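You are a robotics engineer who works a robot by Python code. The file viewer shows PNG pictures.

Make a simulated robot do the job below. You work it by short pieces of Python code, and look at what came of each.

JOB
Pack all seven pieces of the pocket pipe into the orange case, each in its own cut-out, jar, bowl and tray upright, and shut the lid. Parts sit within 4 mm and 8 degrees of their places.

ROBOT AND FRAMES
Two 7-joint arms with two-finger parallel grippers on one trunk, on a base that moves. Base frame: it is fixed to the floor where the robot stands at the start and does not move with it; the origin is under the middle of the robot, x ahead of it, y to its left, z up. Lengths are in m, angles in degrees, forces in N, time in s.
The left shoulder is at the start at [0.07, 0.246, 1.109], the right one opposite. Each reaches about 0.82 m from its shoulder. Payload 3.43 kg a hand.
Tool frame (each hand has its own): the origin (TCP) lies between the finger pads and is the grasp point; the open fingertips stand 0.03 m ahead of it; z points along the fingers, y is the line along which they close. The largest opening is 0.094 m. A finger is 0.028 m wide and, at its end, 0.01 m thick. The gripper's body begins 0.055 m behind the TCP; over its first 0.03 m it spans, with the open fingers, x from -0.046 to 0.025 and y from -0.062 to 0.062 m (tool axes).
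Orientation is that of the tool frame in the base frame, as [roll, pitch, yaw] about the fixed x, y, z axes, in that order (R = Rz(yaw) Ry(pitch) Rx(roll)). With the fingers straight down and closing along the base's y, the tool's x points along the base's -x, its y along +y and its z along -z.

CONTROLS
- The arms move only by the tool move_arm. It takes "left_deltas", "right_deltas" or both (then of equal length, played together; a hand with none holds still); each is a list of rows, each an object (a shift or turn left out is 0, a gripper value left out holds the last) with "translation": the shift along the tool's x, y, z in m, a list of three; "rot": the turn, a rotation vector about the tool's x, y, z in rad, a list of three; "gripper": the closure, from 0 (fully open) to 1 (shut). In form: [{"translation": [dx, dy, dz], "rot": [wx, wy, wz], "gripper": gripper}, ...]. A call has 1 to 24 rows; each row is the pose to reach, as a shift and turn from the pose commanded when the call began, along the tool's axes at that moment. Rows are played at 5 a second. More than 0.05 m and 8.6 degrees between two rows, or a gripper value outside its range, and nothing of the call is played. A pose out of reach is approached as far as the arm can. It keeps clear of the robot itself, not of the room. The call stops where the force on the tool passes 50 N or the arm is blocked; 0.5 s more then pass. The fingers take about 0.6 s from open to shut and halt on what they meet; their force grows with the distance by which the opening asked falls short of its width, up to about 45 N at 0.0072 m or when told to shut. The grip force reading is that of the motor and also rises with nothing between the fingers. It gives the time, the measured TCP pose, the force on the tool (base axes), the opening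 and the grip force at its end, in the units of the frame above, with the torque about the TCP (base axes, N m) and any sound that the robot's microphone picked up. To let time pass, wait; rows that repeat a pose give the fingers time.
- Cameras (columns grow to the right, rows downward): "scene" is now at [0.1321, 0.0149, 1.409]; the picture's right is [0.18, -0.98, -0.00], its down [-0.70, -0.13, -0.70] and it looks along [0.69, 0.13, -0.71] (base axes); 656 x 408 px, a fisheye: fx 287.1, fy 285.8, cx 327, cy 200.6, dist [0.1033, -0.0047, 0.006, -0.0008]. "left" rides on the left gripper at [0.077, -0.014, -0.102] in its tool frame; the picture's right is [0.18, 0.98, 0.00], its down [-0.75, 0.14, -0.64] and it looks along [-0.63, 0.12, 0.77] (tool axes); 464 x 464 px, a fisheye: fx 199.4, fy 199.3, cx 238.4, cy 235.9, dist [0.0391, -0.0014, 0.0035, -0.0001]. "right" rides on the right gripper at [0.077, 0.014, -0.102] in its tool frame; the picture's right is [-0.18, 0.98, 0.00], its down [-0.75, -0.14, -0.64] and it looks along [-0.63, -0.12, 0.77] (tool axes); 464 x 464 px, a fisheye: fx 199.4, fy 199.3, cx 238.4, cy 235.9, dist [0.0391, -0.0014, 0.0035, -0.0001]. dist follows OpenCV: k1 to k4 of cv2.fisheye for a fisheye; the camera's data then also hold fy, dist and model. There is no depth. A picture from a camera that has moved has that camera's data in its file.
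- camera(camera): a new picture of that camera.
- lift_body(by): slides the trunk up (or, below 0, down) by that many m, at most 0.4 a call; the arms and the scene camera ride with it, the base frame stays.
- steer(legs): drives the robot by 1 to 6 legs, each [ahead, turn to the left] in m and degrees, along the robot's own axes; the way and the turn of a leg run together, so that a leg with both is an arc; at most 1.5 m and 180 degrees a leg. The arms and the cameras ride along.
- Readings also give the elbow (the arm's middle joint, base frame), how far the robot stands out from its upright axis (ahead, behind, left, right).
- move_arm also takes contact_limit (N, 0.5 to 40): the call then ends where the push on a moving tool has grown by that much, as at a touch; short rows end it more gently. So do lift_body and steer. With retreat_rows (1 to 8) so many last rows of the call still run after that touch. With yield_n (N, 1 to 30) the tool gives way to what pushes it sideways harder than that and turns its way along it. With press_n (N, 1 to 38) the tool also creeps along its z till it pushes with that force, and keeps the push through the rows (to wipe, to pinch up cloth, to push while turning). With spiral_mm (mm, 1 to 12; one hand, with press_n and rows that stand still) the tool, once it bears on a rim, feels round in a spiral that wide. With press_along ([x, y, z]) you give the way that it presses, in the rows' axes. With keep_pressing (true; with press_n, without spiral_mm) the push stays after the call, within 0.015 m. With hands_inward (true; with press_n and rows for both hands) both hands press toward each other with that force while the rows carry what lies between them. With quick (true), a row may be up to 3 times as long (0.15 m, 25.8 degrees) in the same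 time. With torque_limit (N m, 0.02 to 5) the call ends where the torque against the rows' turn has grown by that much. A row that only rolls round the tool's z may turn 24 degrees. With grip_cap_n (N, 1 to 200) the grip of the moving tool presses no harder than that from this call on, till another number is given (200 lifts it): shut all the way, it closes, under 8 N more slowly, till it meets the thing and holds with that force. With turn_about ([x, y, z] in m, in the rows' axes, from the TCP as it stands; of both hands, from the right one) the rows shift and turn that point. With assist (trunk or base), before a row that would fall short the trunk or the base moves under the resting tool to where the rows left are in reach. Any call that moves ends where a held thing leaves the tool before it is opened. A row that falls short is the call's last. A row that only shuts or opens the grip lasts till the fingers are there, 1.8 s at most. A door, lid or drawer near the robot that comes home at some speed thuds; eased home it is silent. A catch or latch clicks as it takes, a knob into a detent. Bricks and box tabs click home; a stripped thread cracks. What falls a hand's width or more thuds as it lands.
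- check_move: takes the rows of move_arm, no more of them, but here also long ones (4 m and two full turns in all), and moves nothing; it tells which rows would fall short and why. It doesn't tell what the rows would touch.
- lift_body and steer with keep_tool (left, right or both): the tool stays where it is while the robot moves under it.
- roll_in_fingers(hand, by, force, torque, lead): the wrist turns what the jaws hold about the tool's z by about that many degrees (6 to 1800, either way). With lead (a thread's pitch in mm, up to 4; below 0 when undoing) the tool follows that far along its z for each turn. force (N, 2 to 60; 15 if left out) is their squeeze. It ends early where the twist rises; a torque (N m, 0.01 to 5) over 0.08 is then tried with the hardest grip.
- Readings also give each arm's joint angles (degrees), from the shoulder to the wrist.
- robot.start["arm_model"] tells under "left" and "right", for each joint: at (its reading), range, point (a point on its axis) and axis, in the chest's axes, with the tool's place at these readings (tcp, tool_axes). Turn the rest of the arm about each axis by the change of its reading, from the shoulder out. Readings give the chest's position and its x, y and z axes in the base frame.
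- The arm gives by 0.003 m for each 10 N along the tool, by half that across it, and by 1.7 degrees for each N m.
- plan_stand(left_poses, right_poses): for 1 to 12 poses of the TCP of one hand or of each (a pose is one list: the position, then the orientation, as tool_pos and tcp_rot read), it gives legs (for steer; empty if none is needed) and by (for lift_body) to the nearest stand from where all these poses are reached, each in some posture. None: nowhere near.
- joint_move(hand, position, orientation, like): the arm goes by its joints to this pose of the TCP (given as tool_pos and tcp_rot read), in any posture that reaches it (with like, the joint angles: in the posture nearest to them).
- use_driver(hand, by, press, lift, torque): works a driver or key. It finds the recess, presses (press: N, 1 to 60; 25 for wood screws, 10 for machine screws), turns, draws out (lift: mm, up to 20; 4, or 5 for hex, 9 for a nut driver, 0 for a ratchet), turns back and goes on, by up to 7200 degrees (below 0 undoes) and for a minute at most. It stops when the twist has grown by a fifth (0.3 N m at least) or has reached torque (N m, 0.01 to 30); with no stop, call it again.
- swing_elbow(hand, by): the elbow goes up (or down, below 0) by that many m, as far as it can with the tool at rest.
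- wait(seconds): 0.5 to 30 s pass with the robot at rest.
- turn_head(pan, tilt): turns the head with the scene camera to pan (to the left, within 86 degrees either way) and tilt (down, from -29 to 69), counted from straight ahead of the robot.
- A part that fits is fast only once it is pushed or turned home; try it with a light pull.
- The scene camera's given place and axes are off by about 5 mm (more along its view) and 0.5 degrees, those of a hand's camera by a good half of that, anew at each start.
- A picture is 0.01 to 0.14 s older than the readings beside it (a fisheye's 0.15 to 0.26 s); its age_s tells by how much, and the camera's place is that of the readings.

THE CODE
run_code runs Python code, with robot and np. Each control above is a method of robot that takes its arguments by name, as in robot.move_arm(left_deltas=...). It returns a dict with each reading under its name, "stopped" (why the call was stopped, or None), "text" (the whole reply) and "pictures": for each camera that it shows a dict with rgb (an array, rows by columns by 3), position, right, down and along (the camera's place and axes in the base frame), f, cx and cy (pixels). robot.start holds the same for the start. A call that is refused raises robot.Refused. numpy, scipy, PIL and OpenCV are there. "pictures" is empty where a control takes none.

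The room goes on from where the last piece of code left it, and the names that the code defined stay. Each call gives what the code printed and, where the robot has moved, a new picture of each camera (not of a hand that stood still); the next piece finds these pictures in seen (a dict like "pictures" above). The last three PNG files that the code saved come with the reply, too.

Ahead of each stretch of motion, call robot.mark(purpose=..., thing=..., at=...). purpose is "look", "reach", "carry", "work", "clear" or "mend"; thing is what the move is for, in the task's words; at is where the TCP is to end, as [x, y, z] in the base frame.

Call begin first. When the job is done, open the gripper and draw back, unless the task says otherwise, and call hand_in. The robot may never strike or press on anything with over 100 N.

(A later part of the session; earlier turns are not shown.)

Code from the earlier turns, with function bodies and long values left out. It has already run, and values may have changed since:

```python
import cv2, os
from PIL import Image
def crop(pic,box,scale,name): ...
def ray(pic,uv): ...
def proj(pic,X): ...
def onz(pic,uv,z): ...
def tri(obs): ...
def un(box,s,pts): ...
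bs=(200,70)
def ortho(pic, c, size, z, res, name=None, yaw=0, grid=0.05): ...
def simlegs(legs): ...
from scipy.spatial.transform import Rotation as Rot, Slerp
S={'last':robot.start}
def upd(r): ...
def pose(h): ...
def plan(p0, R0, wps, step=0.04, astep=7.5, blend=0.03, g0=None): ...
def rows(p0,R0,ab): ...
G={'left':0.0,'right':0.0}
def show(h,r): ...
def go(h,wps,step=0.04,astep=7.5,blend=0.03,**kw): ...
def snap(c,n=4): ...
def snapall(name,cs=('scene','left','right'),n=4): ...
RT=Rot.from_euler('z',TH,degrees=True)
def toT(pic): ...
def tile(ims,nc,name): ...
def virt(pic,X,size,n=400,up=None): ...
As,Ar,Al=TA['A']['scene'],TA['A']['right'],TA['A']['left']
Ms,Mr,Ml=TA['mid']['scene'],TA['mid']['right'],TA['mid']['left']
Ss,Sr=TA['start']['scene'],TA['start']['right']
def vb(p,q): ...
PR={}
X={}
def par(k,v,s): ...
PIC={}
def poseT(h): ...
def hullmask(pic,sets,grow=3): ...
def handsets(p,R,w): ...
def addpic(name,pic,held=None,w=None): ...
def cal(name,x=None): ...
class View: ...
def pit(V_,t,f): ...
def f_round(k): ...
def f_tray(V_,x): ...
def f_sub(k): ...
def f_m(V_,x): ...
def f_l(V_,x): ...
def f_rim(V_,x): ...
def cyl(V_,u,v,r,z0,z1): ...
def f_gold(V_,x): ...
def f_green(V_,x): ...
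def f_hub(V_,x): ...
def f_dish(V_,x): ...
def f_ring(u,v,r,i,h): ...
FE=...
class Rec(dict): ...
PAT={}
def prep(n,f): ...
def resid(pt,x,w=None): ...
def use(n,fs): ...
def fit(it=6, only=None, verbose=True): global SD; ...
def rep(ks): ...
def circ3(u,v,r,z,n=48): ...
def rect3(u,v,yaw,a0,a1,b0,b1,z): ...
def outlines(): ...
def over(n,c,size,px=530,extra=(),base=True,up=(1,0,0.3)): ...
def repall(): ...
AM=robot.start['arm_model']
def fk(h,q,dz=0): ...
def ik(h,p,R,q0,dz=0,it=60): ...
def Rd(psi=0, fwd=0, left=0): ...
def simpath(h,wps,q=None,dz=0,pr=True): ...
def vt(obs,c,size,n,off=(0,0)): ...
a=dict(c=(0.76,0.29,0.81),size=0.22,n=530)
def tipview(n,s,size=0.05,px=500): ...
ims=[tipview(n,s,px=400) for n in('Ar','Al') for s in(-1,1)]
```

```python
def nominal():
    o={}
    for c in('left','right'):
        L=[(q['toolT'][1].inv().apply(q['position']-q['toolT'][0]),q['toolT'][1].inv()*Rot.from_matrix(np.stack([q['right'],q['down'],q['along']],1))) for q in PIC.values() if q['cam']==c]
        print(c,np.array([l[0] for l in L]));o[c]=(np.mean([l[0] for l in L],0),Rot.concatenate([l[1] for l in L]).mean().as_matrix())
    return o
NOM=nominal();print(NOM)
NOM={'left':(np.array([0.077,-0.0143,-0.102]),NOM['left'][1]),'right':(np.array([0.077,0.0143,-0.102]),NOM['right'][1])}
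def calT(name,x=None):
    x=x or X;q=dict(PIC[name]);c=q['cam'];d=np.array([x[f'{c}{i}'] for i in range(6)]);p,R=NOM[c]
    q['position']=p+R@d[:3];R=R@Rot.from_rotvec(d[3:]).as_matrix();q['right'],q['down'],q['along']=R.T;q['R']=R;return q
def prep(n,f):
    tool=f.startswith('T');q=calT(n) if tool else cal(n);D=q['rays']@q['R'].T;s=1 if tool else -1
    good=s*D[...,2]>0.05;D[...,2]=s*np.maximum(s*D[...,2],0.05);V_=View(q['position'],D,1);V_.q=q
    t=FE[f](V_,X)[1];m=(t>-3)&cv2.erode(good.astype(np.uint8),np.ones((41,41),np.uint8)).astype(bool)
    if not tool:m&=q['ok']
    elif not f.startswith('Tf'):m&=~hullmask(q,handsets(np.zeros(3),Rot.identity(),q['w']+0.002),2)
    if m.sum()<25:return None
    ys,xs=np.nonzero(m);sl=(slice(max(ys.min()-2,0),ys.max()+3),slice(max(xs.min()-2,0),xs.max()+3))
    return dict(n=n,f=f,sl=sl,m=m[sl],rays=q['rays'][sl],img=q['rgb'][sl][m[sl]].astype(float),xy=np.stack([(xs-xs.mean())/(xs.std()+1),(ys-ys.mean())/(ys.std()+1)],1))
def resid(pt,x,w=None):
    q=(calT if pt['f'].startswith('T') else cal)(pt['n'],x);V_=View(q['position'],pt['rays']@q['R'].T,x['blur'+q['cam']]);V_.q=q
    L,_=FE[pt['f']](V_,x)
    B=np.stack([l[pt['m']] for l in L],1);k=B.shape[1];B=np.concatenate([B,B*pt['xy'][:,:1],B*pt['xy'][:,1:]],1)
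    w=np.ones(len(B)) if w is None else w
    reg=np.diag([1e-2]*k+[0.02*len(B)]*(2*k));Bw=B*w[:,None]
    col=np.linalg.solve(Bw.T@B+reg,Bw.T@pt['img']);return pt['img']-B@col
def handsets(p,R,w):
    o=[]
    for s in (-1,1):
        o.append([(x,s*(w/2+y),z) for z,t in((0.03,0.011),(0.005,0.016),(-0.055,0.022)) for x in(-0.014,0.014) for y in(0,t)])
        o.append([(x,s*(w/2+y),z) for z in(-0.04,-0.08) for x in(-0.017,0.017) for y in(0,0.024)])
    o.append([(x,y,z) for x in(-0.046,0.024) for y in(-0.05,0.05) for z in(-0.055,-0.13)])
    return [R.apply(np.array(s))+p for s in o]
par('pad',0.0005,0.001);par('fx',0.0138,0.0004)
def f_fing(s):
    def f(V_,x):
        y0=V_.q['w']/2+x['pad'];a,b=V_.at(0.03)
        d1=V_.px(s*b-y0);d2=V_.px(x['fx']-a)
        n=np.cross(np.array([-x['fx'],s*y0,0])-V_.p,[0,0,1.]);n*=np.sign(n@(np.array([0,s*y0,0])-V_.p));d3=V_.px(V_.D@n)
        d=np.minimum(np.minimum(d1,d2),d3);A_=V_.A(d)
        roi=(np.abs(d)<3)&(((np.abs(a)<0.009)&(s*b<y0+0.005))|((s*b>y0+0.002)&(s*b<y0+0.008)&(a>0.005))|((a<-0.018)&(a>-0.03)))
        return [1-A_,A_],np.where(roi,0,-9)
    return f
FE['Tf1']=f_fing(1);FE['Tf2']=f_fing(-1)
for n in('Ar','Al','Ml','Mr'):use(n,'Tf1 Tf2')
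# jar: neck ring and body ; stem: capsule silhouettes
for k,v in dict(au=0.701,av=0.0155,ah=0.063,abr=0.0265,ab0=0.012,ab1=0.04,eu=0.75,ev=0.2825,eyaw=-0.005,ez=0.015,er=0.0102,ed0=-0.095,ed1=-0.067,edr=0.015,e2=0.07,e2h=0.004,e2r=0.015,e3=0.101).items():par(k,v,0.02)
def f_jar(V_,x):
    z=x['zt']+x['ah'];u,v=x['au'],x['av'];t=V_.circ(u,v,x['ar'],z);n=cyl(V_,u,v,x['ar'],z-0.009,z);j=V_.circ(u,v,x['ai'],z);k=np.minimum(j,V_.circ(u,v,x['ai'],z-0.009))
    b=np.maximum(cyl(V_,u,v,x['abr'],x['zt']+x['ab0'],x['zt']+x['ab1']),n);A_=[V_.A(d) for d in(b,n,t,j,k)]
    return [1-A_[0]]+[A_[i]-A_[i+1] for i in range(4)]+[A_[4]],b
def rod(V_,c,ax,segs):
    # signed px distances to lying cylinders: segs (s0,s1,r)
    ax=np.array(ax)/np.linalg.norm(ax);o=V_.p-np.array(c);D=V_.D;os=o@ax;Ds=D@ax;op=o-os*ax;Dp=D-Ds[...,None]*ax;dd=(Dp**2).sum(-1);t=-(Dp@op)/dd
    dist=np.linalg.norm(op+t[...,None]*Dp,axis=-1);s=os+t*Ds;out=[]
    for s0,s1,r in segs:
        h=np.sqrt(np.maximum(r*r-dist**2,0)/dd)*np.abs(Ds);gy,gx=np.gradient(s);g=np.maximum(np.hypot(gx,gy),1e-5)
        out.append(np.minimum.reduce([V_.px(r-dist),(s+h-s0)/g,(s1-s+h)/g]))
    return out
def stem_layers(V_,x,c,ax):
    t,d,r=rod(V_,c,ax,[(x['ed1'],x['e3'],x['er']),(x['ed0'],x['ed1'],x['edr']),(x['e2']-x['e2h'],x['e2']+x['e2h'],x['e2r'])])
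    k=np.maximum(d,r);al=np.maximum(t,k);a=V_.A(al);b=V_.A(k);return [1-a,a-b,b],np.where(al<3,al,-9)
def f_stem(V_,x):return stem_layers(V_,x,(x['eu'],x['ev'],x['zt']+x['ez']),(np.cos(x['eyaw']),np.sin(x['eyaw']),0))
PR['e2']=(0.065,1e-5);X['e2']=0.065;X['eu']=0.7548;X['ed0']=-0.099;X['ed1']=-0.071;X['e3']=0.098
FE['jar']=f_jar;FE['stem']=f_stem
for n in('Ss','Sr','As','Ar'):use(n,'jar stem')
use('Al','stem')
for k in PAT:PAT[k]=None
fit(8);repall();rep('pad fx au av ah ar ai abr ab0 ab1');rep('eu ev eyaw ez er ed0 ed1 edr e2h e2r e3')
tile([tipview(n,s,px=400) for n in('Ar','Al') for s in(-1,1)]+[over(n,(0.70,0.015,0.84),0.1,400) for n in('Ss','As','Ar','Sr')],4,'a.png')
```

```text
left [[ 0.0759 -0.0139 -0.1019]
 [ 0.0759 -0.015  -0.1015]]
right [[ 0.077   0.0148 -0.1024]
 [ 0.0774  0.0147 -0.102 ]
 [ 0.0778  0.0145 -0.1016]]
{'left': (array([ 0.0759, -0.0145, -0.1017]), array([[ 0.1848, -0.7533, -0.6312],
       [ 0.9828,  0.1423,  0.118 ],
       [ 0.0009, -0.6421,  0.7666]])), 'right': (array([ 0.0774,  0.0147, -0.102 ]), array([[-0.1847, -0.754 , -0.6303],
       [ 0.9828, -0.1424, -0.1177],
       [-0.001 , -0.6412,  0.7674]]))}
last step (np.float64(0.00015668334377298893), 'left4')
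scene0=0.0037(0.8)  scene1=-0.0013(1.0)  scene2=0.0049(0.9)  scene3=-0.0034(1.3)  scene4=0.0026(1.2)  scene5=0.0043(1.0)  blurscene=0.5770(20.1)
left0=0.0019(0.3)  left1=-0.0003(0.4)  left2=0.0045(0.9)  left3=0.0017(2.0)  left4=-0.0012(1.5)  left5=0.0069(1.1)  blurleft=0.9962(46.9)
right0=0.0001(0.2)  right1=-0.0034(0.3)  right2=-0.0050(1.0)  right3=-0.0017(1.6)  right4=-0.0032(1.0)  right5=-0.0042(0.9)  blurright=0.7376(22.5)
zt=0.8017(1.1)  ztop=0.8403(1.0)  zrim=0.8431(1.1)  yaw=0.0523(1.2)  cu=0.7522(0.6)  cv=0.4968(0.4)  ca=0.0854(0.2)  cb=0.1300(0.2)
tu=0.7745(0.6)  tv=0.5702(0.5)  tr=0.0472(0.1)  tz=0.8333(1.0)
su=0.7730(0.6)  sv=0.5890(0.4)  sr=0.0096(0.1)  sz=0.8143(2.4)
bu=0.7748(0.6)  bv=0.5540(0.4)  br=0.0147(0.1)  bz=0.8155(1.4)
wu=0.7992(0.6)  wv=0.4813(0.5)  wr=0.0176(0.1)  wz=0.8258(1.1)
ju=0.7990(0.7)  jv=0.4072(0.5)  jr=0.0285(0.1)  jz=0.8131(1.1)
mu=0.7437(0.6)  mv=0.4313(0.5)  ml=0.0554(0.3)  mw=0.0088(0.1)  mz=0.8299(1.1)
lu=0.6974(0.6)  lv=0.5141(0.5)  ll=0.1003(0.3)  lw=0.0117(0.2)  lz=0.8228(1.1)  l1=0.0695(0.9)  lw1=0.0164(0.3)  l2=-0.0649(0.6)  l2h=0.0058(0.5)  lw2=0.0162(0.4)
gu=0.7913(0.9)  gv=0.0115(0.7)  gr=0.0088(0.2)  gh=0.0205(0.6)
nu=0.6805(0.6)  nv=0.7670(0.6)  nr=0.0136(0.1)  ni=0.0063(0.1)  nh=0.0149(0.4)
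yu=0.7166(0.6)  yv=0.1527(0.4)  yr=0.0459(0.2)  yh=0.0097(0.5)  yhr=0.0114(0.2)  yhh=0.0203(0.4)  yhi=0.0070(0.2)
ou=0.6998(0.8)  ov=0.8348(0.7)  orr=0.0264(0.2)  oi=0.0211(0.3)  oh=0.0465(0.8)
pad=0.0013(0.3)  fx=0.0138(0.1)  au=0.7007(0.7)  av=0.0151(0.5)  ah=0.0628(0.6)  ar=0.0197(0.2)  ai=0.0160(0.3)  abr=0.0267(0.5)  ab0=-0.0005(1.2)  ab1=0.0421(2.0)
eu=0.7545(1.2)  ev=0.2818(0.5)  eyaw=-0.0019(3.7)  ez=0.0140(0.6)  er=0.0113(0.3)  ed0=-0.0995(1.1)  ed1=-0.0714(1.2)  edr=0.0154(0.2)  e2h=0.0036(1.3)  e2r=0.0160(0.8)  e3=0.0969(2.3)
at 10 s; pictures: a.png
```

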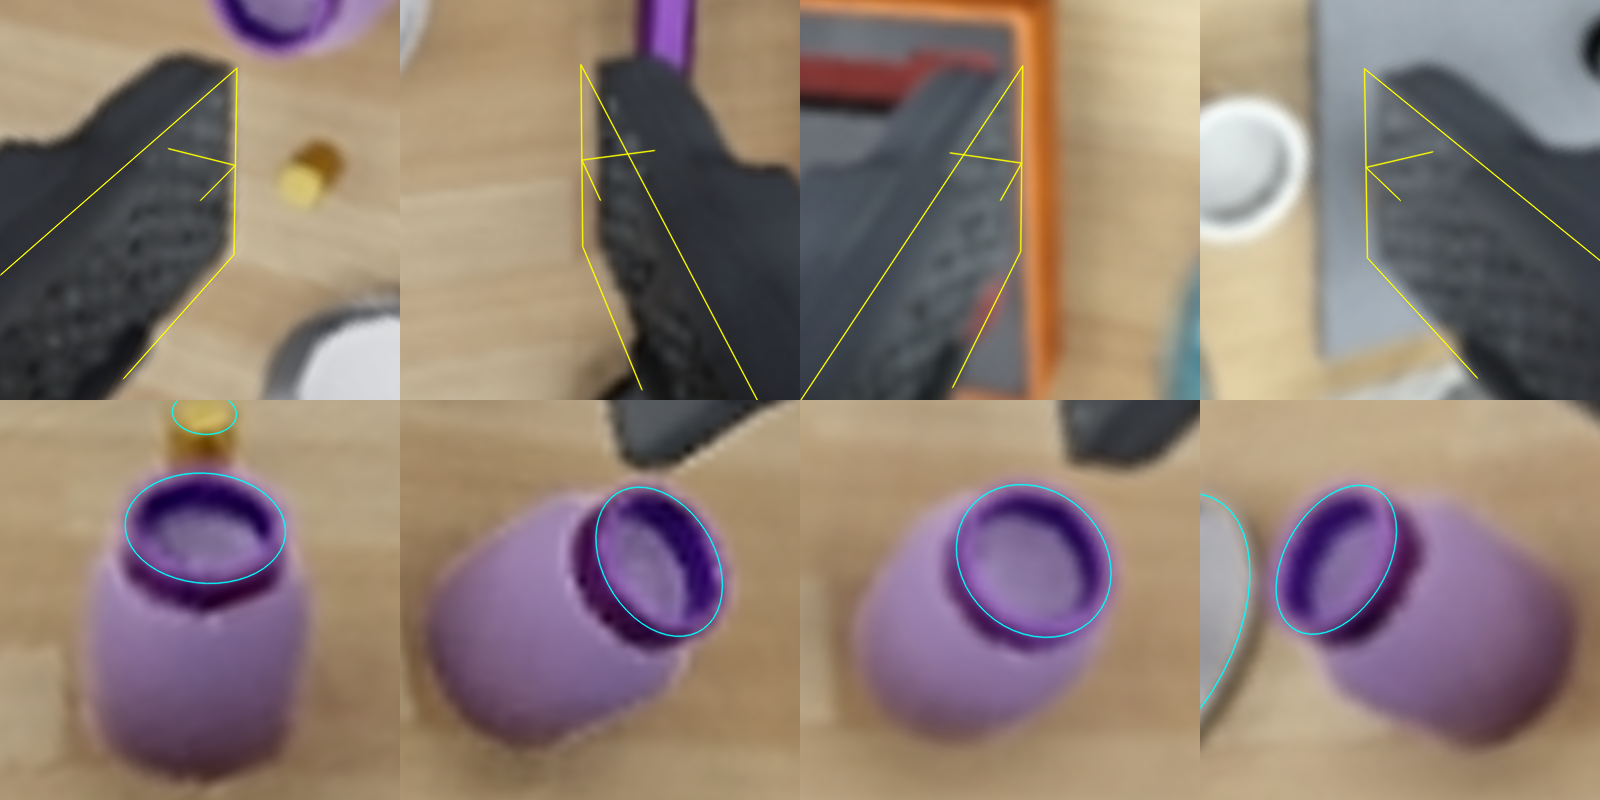

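```python
vprof=[(0.05,0.802),(0.066,0.82),(0.069,0.84),(0.064,0.865),(0.05,0.89),(0.035,0.91),(0.025,0.928),(0.025,0.947)]
ex=[circ3(0.7927,0.753,r,z) for r,z in vprof]
ims=[over(n,(0.79,0.755,0.87),0.22,530,extra=ex,base=False,up=(0,0,1)) for n in('Ss','As','Ml')]
def box3(x0,x1,y0,y1,z0,z1):
    return [np.array([(x0,y0,z),(x1,y0,z),(x1,y1,z),(x0,y1,z),(x0,y0,z)]) for z in(z0,z1)]+[np.array([(x,y,z0),(x,y,z1)]) for x in(x0,x1) for y in(y0,y1)]
for n,m in(('Al','As'),('Ar','As'),('Mr','Ms')):
    p,R=PIC[n]['toolT'];ex=[R.apply(b)+p for b in box3(-0.046,0.025,-0.062,0.062,-0.085,-0.055)+box3(0.06,0.105,-0.035 if n=='Al' else -0.005,0.005 if n=='Al' else 0.035,-0.13,-0.09)+[circ3(0,0,0.04,-0.125)]]
    ims.append(over(m,R.apply([0,0,-0.09])+p,0.28,530,extra=ex,base=False,up=(0,0,1)))
tile(ims,3,'a.png')
```

```text
at 10 s; pictures: a.png
```

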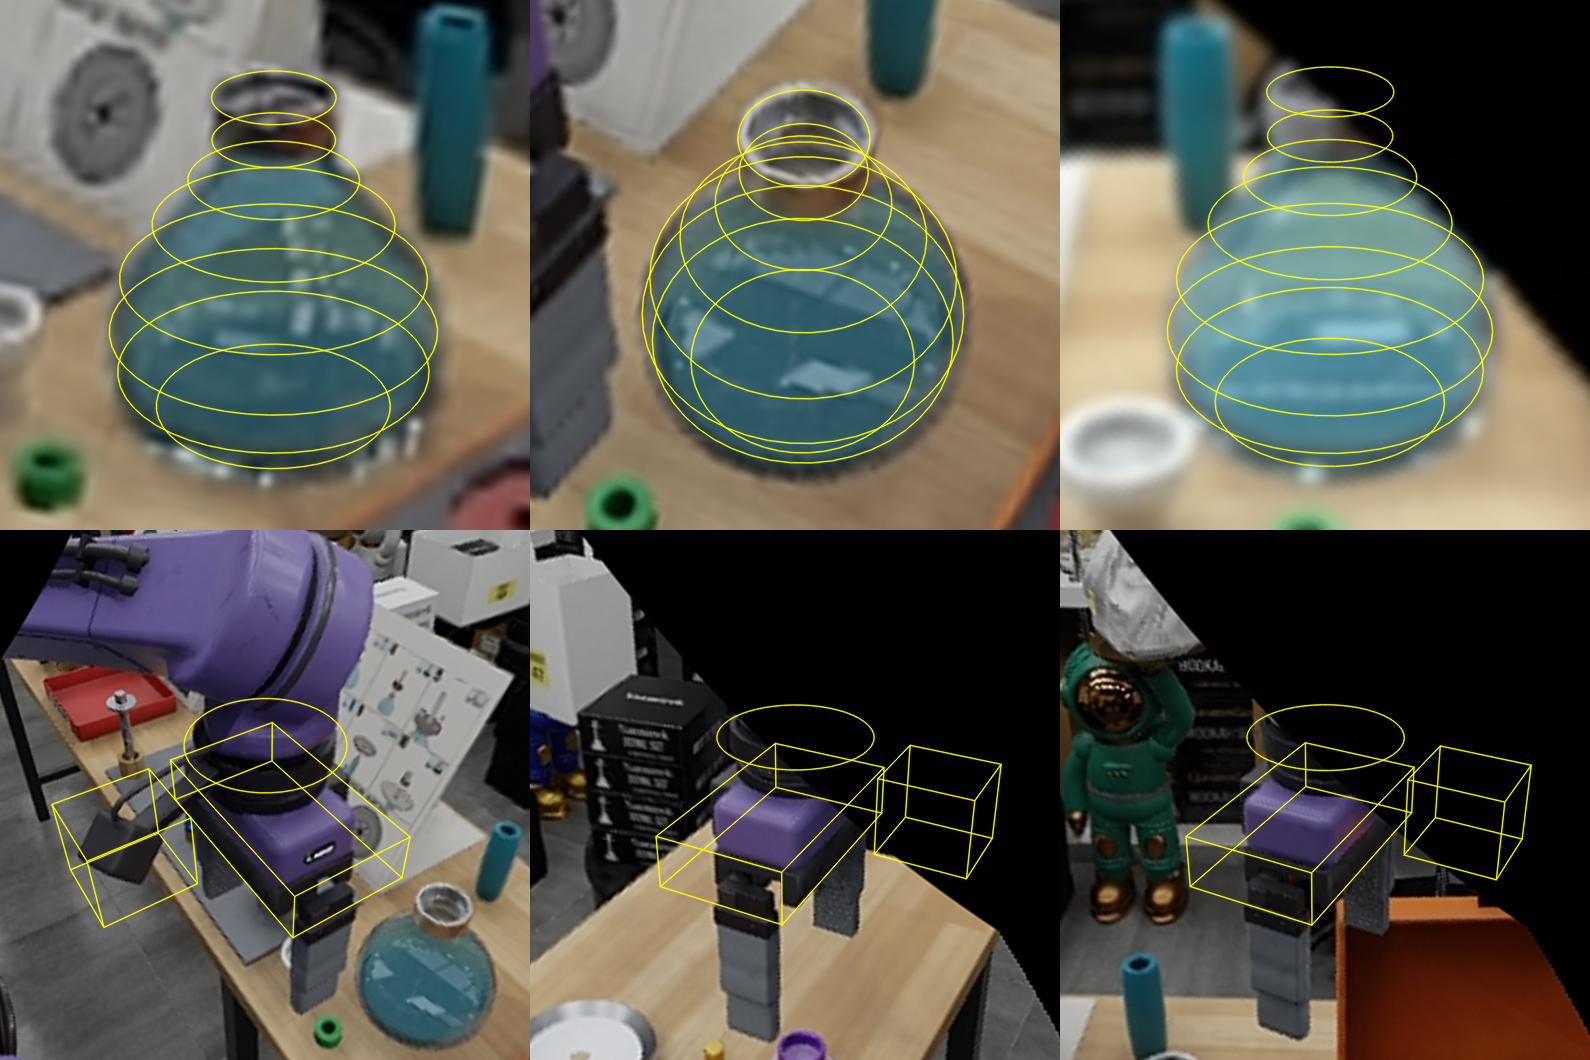

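```python
CMD={h:poseT(h) for h in('left','right')}
def gw(w):return 1-w/0.0942
def mark(purpose,thing,at):robot.mark(purpose=purpose,thing=thing,at=[round(float(v),4) for v in RT.apply(np.array(at,float))])
def showT(h,r=None):
    r=r or S['last'];p,R=poseT(h);e=np.degrees((R*CMD[h][1].inv()).as_rotvec())
    print(h,'pos',p,'off cmd mm',np.round((p-CMD[h][0])*1000,1),'deg',np.round(e,2),'F',np.round(RT.inv().apply(r[h+'_force']),1),'w',r[h+'_width'],'gf',r[h+'_grasp_force'],'stop',r['stopped'])
    print('   q',r[h+'_joint angles'],'elbow',np.round(RT.inv().apply(r[h+'_elbow']),3),'chest z',r['chest position'][2])
    known=('time','left_','right_','trunk','robot x','stands','chest','head','left joints','right joints')
    for l in r['text'].split('\n'):
        if not l.startswith(known):print('   >>',l)
def mv(h,wps,step=0.04,astep=7.5,blend=0.03,hold=0,**kw):
    p0,R0=CMD[h];ab=plan(p0,R0,wps,step,astep,blend,G[h]);ab+=[ab[-1]]*hold
    return play(h,ab,**kw)
def play(h,ab,**kw):
    while ab:
        n=len(ab) if len(ab)<=24 else int(np.ceil(len(ab)/np.ceil(len(ab)/24)))
        part,ab=ab[:n],ab[n:]
        r=upd(robot.move_arm(**{h+'_deltas':rows(*CMD[h],part)},**kw));CMD[h]=(np.array(part[-1][0]),part[-1][1]);G[h]=part[-1][2]
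        if r['stopped']:
            showT(h,r);CMD[h]=poseT(h);return r
    showT(h,r);return r
def grip(h,g,n=1,**kw):return play(h,[(*CMD[h],g)]*n,**kw)
def chk(h,wps):
    ab=[(np.array(w[0],float),w[1],None) for w in wps];print(robot.check_move(**{h+'_deltas':rows(*CMD[h],ab)})['text'])
def look(name,c,fs='',held=None,n=4):
    addpic(name,snap(c,n),held=held)
    if fs:use(name,fs)
    if c!='scene':
        q=PIC[name];print('cam in tool',q['toolT'][1].inv().apply(q['position']-q['toolT'][0]))
tgt=(X['ou'],X['ov'],0.903)
mark('reach','bowl',(X['ou'],X['ov'],0.866))
r=mv('left',[((X['ou']-0.005,X['ov']-0.005,0.96),Rd(0),gw(0.072)),(tgt,)],hold=1)
look('L1','left','bowl green Tf1 Tf2');fit(5,only=['L1']);rep('ou ov orr oi oh zt nu nv nh pad left0 left1 left2')
tile([over('L1',(0.69,0.81,0.83),0.16,700)],1,'a.png')
```

```text
left pos [0.7017 0.835  0.9042] off cmd mm [2.  0.2 1.2] deg [-0.2  0.1 -0.3] F [0.2 0.6 0.3] w 0.0719 gf 0.1 stop None
   q [127.2, 82.4, 48.6, 126.2, -57.6, -100.7, 72.6] elbow [0.436 1.033 1.131] chest z 1.1089
cam in tool [ 0.0788 -0.0152 -0.1008]
last step (np.float64(9.117801648916825e-06), 'eyaw')
ou=0.7000(0.6)  ov=0.8344(0.5)  orr=0.0262(0.2)  oi=0.0212(0.2)  oh=0.0468(0.6)  zt=0.8015(0.9)  nu=0.6807(0.5)  nv=0.7669(0.4)  nh=0.0150(0.3)  pad=0.0015(0.3)  left0=0.0017(0.2)  left1=-0.0002(0.3)  left2=0.0043(0.9)
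at 12 s; pictures: scene, left, a.png
```

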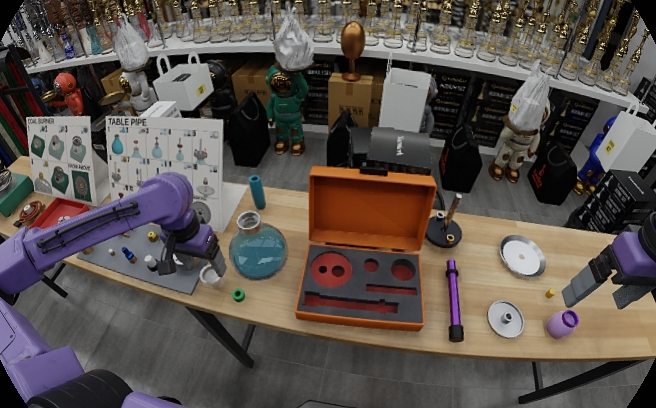

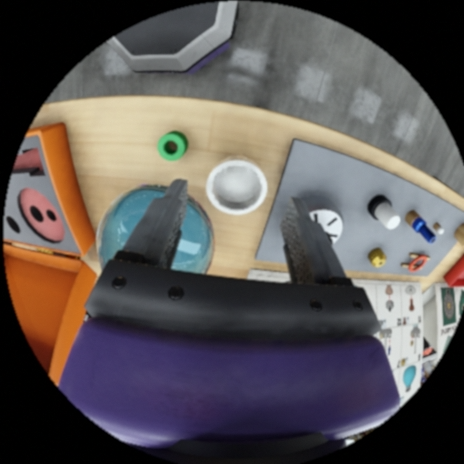

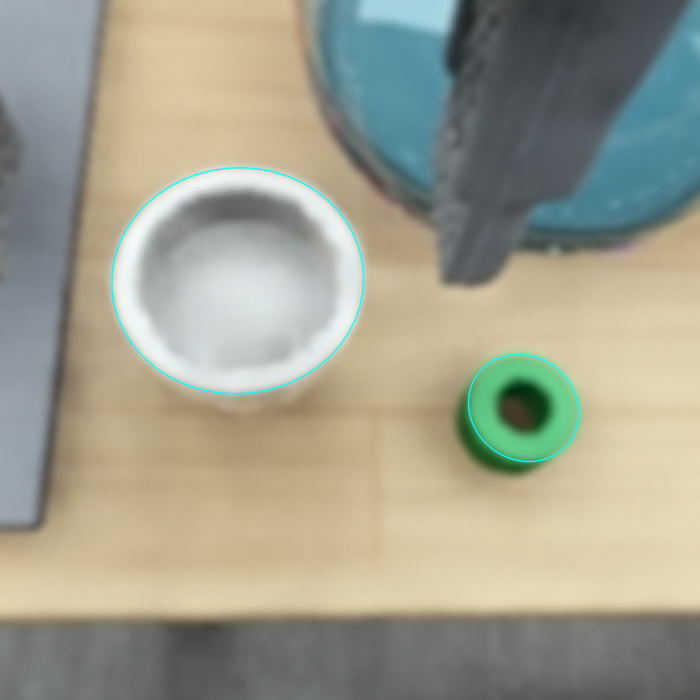

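```python
def toolest(n):
    q=PIC[n];c=q['cam'];d=np.array([X[f'{n}_{i}'] for i in range(6)]);R=np.stack([q['right'],q['down'],q['along']],1)
    p=q['position']+R@d[:3];R=Rot.from_matrix(R@Rot.from_rotvec(d[3:]).as_matrix()@NOM[c][1].T);p=p-R.apply(NOM[c][0])
    print(n,'tool by camera',p,'off cmd mm',np.round((p-CMD[c][0])*1000,1),'deg',np.round(np.degrees((R*CMD[c][1].inv()).as_rotvec()),2),'pic corr',np.round(d*1000,1))
    return p,R
p,R=toolest('L1');p2,R2=poseT('left')
CMD['left']=(0.7*p+0.3*p2,Rot.concatenate([R,R2]).mean())
r=mv('left',[((X['ou'],X['ov'],0.8645),Rd(0))],step=0.02)
r=grip('left',1.0,grip_cap_n=15)
look('L2','left','green')
par('hx',0,0.003);par('hy',0,0.001);par('hz',0.0165,0.002)
def f_Tbowl(V_,x):
    t=V_.circ(x['hx'],x['hy'],x['orr'],x['hz']);j=V_.circ(x['hx'],x['hy'],x['oi'],x['hz']);a=V_.A(t);b=V_.A(j);return [1-a,a-b,b],np.minimum(t,-j)-1
FE['Tbowl']=f_Tbowl;use('L2','Tbowl');fit(5,only=['L2']);rep('hx hy hz left0 left1 left2');toolest('L2')
```

```text
L1 tool by camera [0.6997 0.8344 0.9035] off cmd mm [-0.1 -0.4  0.5] deg [-0.2   0.15 -0.14] pic corr [ 0.1  0.3 -0.4 -0.1 -0.1 -0.5]
left pos [0.7012 0.8335 0.8634] off cmd mm [ 1.2 -0.9 -1.1] deg [0.2 0.3 0.3] F [-0.3 -0.2  0.8] w 0.0719 gf 0.1 stop None
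   q [122.9, 80.5, 45.4, 125.5, -65.2, -92.7, 70.9] elbow [0.442 1.031 1.129] chest z 1.1089
left pos [0.7011 0.8337 0.8638] off cmd mm [ 1.1 -0.7 -0.7] deg [ 0.3 -0.1  0.3] F [-0.7  0.3 -1. ] w 0.0 gf 7.3 stop None
   q [123.1, 80.8, 45.3, 125.8, -65.5, -92.7, 70.9] elbow [0.437 1.036 1.127] chest z 1.1089
cam in tool [ 0.0779 -0.0135 -0.1016]
last step (np.float64(0.00033441538191009547), 'hx')
hx=0.0038(1.0)  hy=0.0003(0.5)  hz=0.0181(1.7)  left0=0.0017(0.2)  left1=-0.0003(0.3)  left2=0.0041(0.8)
L2 tool by camera [0.6996 0.8343 0.8631] off cmd mm [-0.4 -0.1 -1.4] deg [ 0.31 -0.07  0.25] pic corr [-0.1 -0.6 -0.1  0.4 -0.2  0.1]
at 18 s; pictures: scene, left
```

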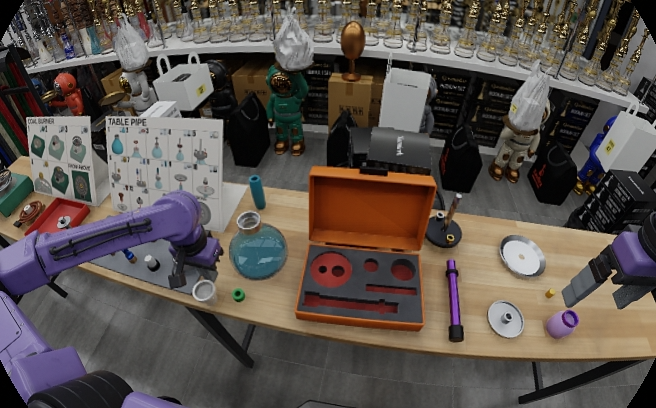

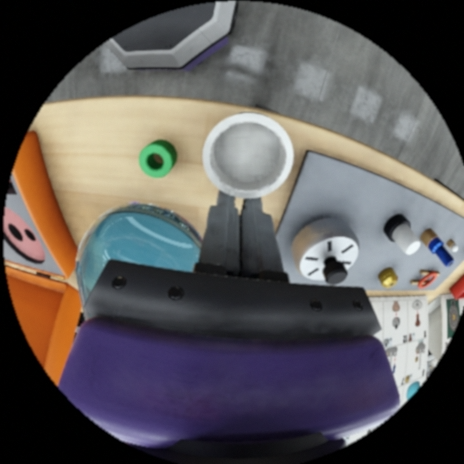

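```python
del PAT[('L2','Tbowl')]
look('S2','scene','t s b w j m l rim green')
print(r['text'])
p=onz(cal('L2'),[(248,154)],0.8483);print(p)
par('o2u',p[0,0],0.01);par('o2v',p[0,1],0.01);par('o2h',0.0468,0.01)
FE['bowl2']=f_ring('o2u','o2v','orr','oi','o2h');use('L2','bowl2');use('S2','bowl2');fit(6,only=['L2','S2']);rep('o2u o2v o2h ou ov oh zt orr')
ex=[circ3(X['o2u'],X['o2v'],X['orr'],X['zt']+X['o2h']),circ3(X['o2u'],X['o2v'],0.016,X['zt'])]
tile([over('L2',(0.68,0.83,0.84),0.14,750,extra=ex),over('S2',(0.68,0.83,0.84),0.14,750,extra=ex,up=(0,0,1))],2,'a.png')
tile([virt(cal(n),(0.70,0.8344,0.828),0.08,500)[0] for n in('Ss','Ml','Ms')],3,'b.png')
```

```text
time: 18.2
left_tool_pos: [0.9324, 0.5633, 0.8638]
left_tcp_rot: [179.7, 0.1, 161.5]
left_force: [-0.6, 0.5, -1.0]
left_mean force: [0.27, 0.22, 0.14]
left_torque: [0.03, -0.01, 0.02]
left_width: 0.0
left_grasp_force: 7.3
left_joint angles: [123.1, 80.8, 45.3, 125.8, -65.5, -92.7, 70.9]
left_elbow: [0.7475, 0.8399, 1.1275]
right_tool_pos: [0.6506, -0.0676, 1.093]
right_tcp_rot: [-180.0, 0.0, 161.5]
right_force: [-0.4, -0.1, -0.3]
right_mean force: [-0.08, -0.03, 0.09]
right_torque: [-0.02, 0.0, 0.02]
right_width: 0.0941
right_grasp_force: 0.1
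right_joint angles: [146.1, 90.6, 67.6, 127.4, 42.6, 158.4, 153.0]
right_elbow: [0.3688, -0.1611, 1.1223]
left joints allow a turn about the tool's z of: [240.0, -100.0]
trunk travel left (down, up): [-0.689, 0.151]
robot x, y, heading: [0.4563, 0.3792, -18.5]
stands out: [0.451, 0.272, 0.6, 0.603]
chest position: [0.4519, 0.3766, 1.1089]
chest axes: [[0.9486, -0.3164, 0.0], [0.3164, 0.9486, 0.0], [0.0, 0.0, 1.0]]
head pan, tilt: [10.4, 45.6]
[[0.6568 0.8337 0.8483]]
last step (np.float64(0.00029661313848983607), 'o2h')
o2u=0.6591(0.5)  o2v=0.8337(0.4)  o2h=0.0466(0.6)  ou=0.7002(0.6)  ov=0.8345(0.4)  oh=0.0470(0.6)  zt=0.8017(0.8)  orr=0.0261(0.1)
at 18 s; pictures: a.png, b.png
```

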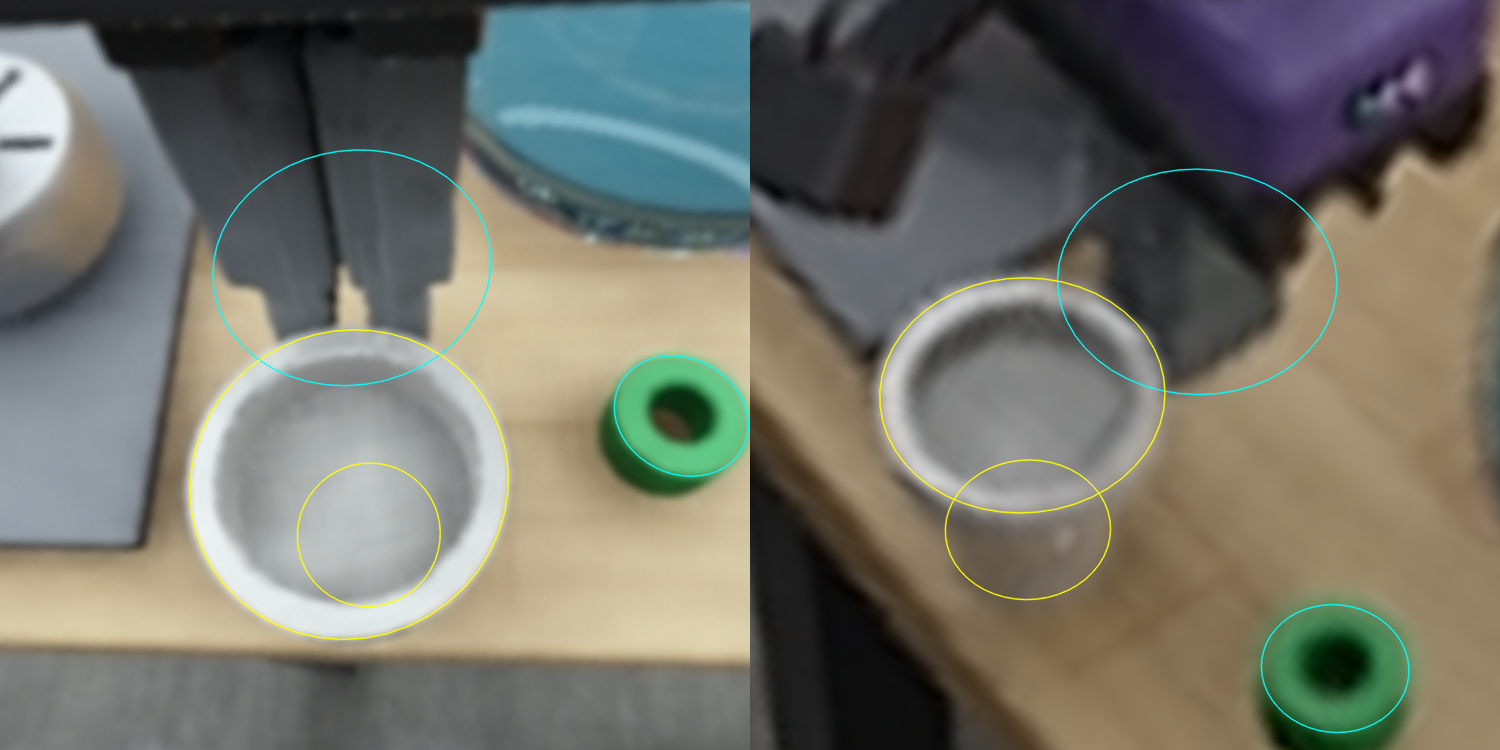

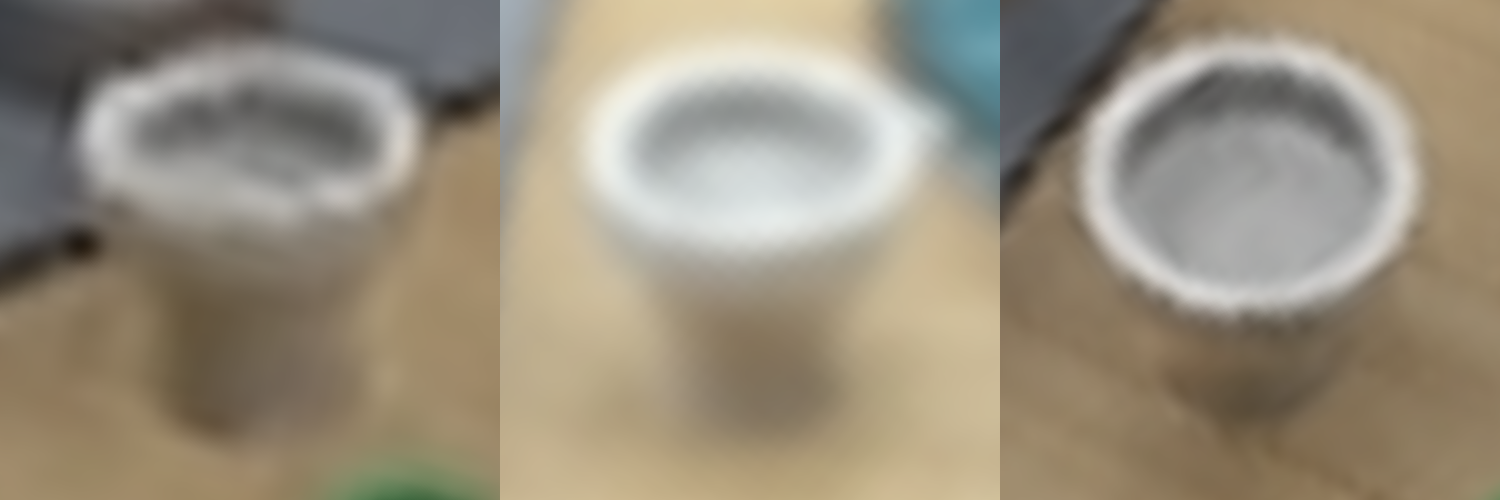

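```python
L2h=snap('left',12);addpic('L2h',L2h);R2h=snap('right',16);addpic('R2h',R2h);S2h=snap('scene',8);addpic('S2h',S2h)
def planeview(q,o,e1,e2,n1,n2,res):
    a,b=np.meshgrid((np.arange(n1)-n1/2)*res,(np.arange(n2)-n2/2)*res)
    Y=np.array(o)+a[...,None]*np.array(e1)+b[...,None]*np.array(e2)
    uv=proj(q,Y.reshape(-1,3)).reshape(n2,n1,2).astype(np.float32)
    return np.ascontiguousarray(cv2.remap(q['rgb'],uv[...,0],uv[...,1],cv2.INTER_LANCZOS4))
def boost(im,lo=20,hi=150):return np.clip((im.astype(float)-lo)*255/(hi-lo),0,255).astype(np.uint8)
im=boost(planeview(calT('L2h'),(0.014,0,-0.005),(0,1,0),(0,0,1),600,900,0.0001))
for z in range(-4,4):cv2.line(im,(0,500+z*100),(20,500+z*100),(255,0,0));cv2.putText(im,str(z*10),(22,504+z*100),0,0.5,(255,0,0))
im2=boost(np.array(Image.fromarray(L2h['rgb']).crop((185,170,295,295)).resize((792,900),Image.LANCZOS)))
tile([im,im2],2,'a.png')
ims=[boost(np.array(Image.fromarray(p['rgb']).crop(b).resize((1500,750),Image.LANCZOS))) for p,b in((R2h,(120,170,380,300)),(PIC['L1'],(105,165,365,295)))]
tile(ims,1,'b.png')
p,R=PIC['Al']['toolT'];p2,R2=PIC['R2h']['toolT'];p3,R3=PIC['L2']['toolT']
tile([boost(virt(cal('As'),R.apply([0,-0.05,-0.01])+p,0.11,750)[0]),boost(virt(cal('As'),R.apply([0,0.05,0.0])+p,0.09,750)[0]),boost(virt(cal('S2h'),R2.apply([0,0,-0.01])+p2,0.14,750)[0]),boost(virt(cal('S2h'),R3.apply([0,0,0.0])+p3,0.12,750)[0])],2,'c.png')
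```

```text
at 18 s; pictures: a.png, b.png, c.png
```

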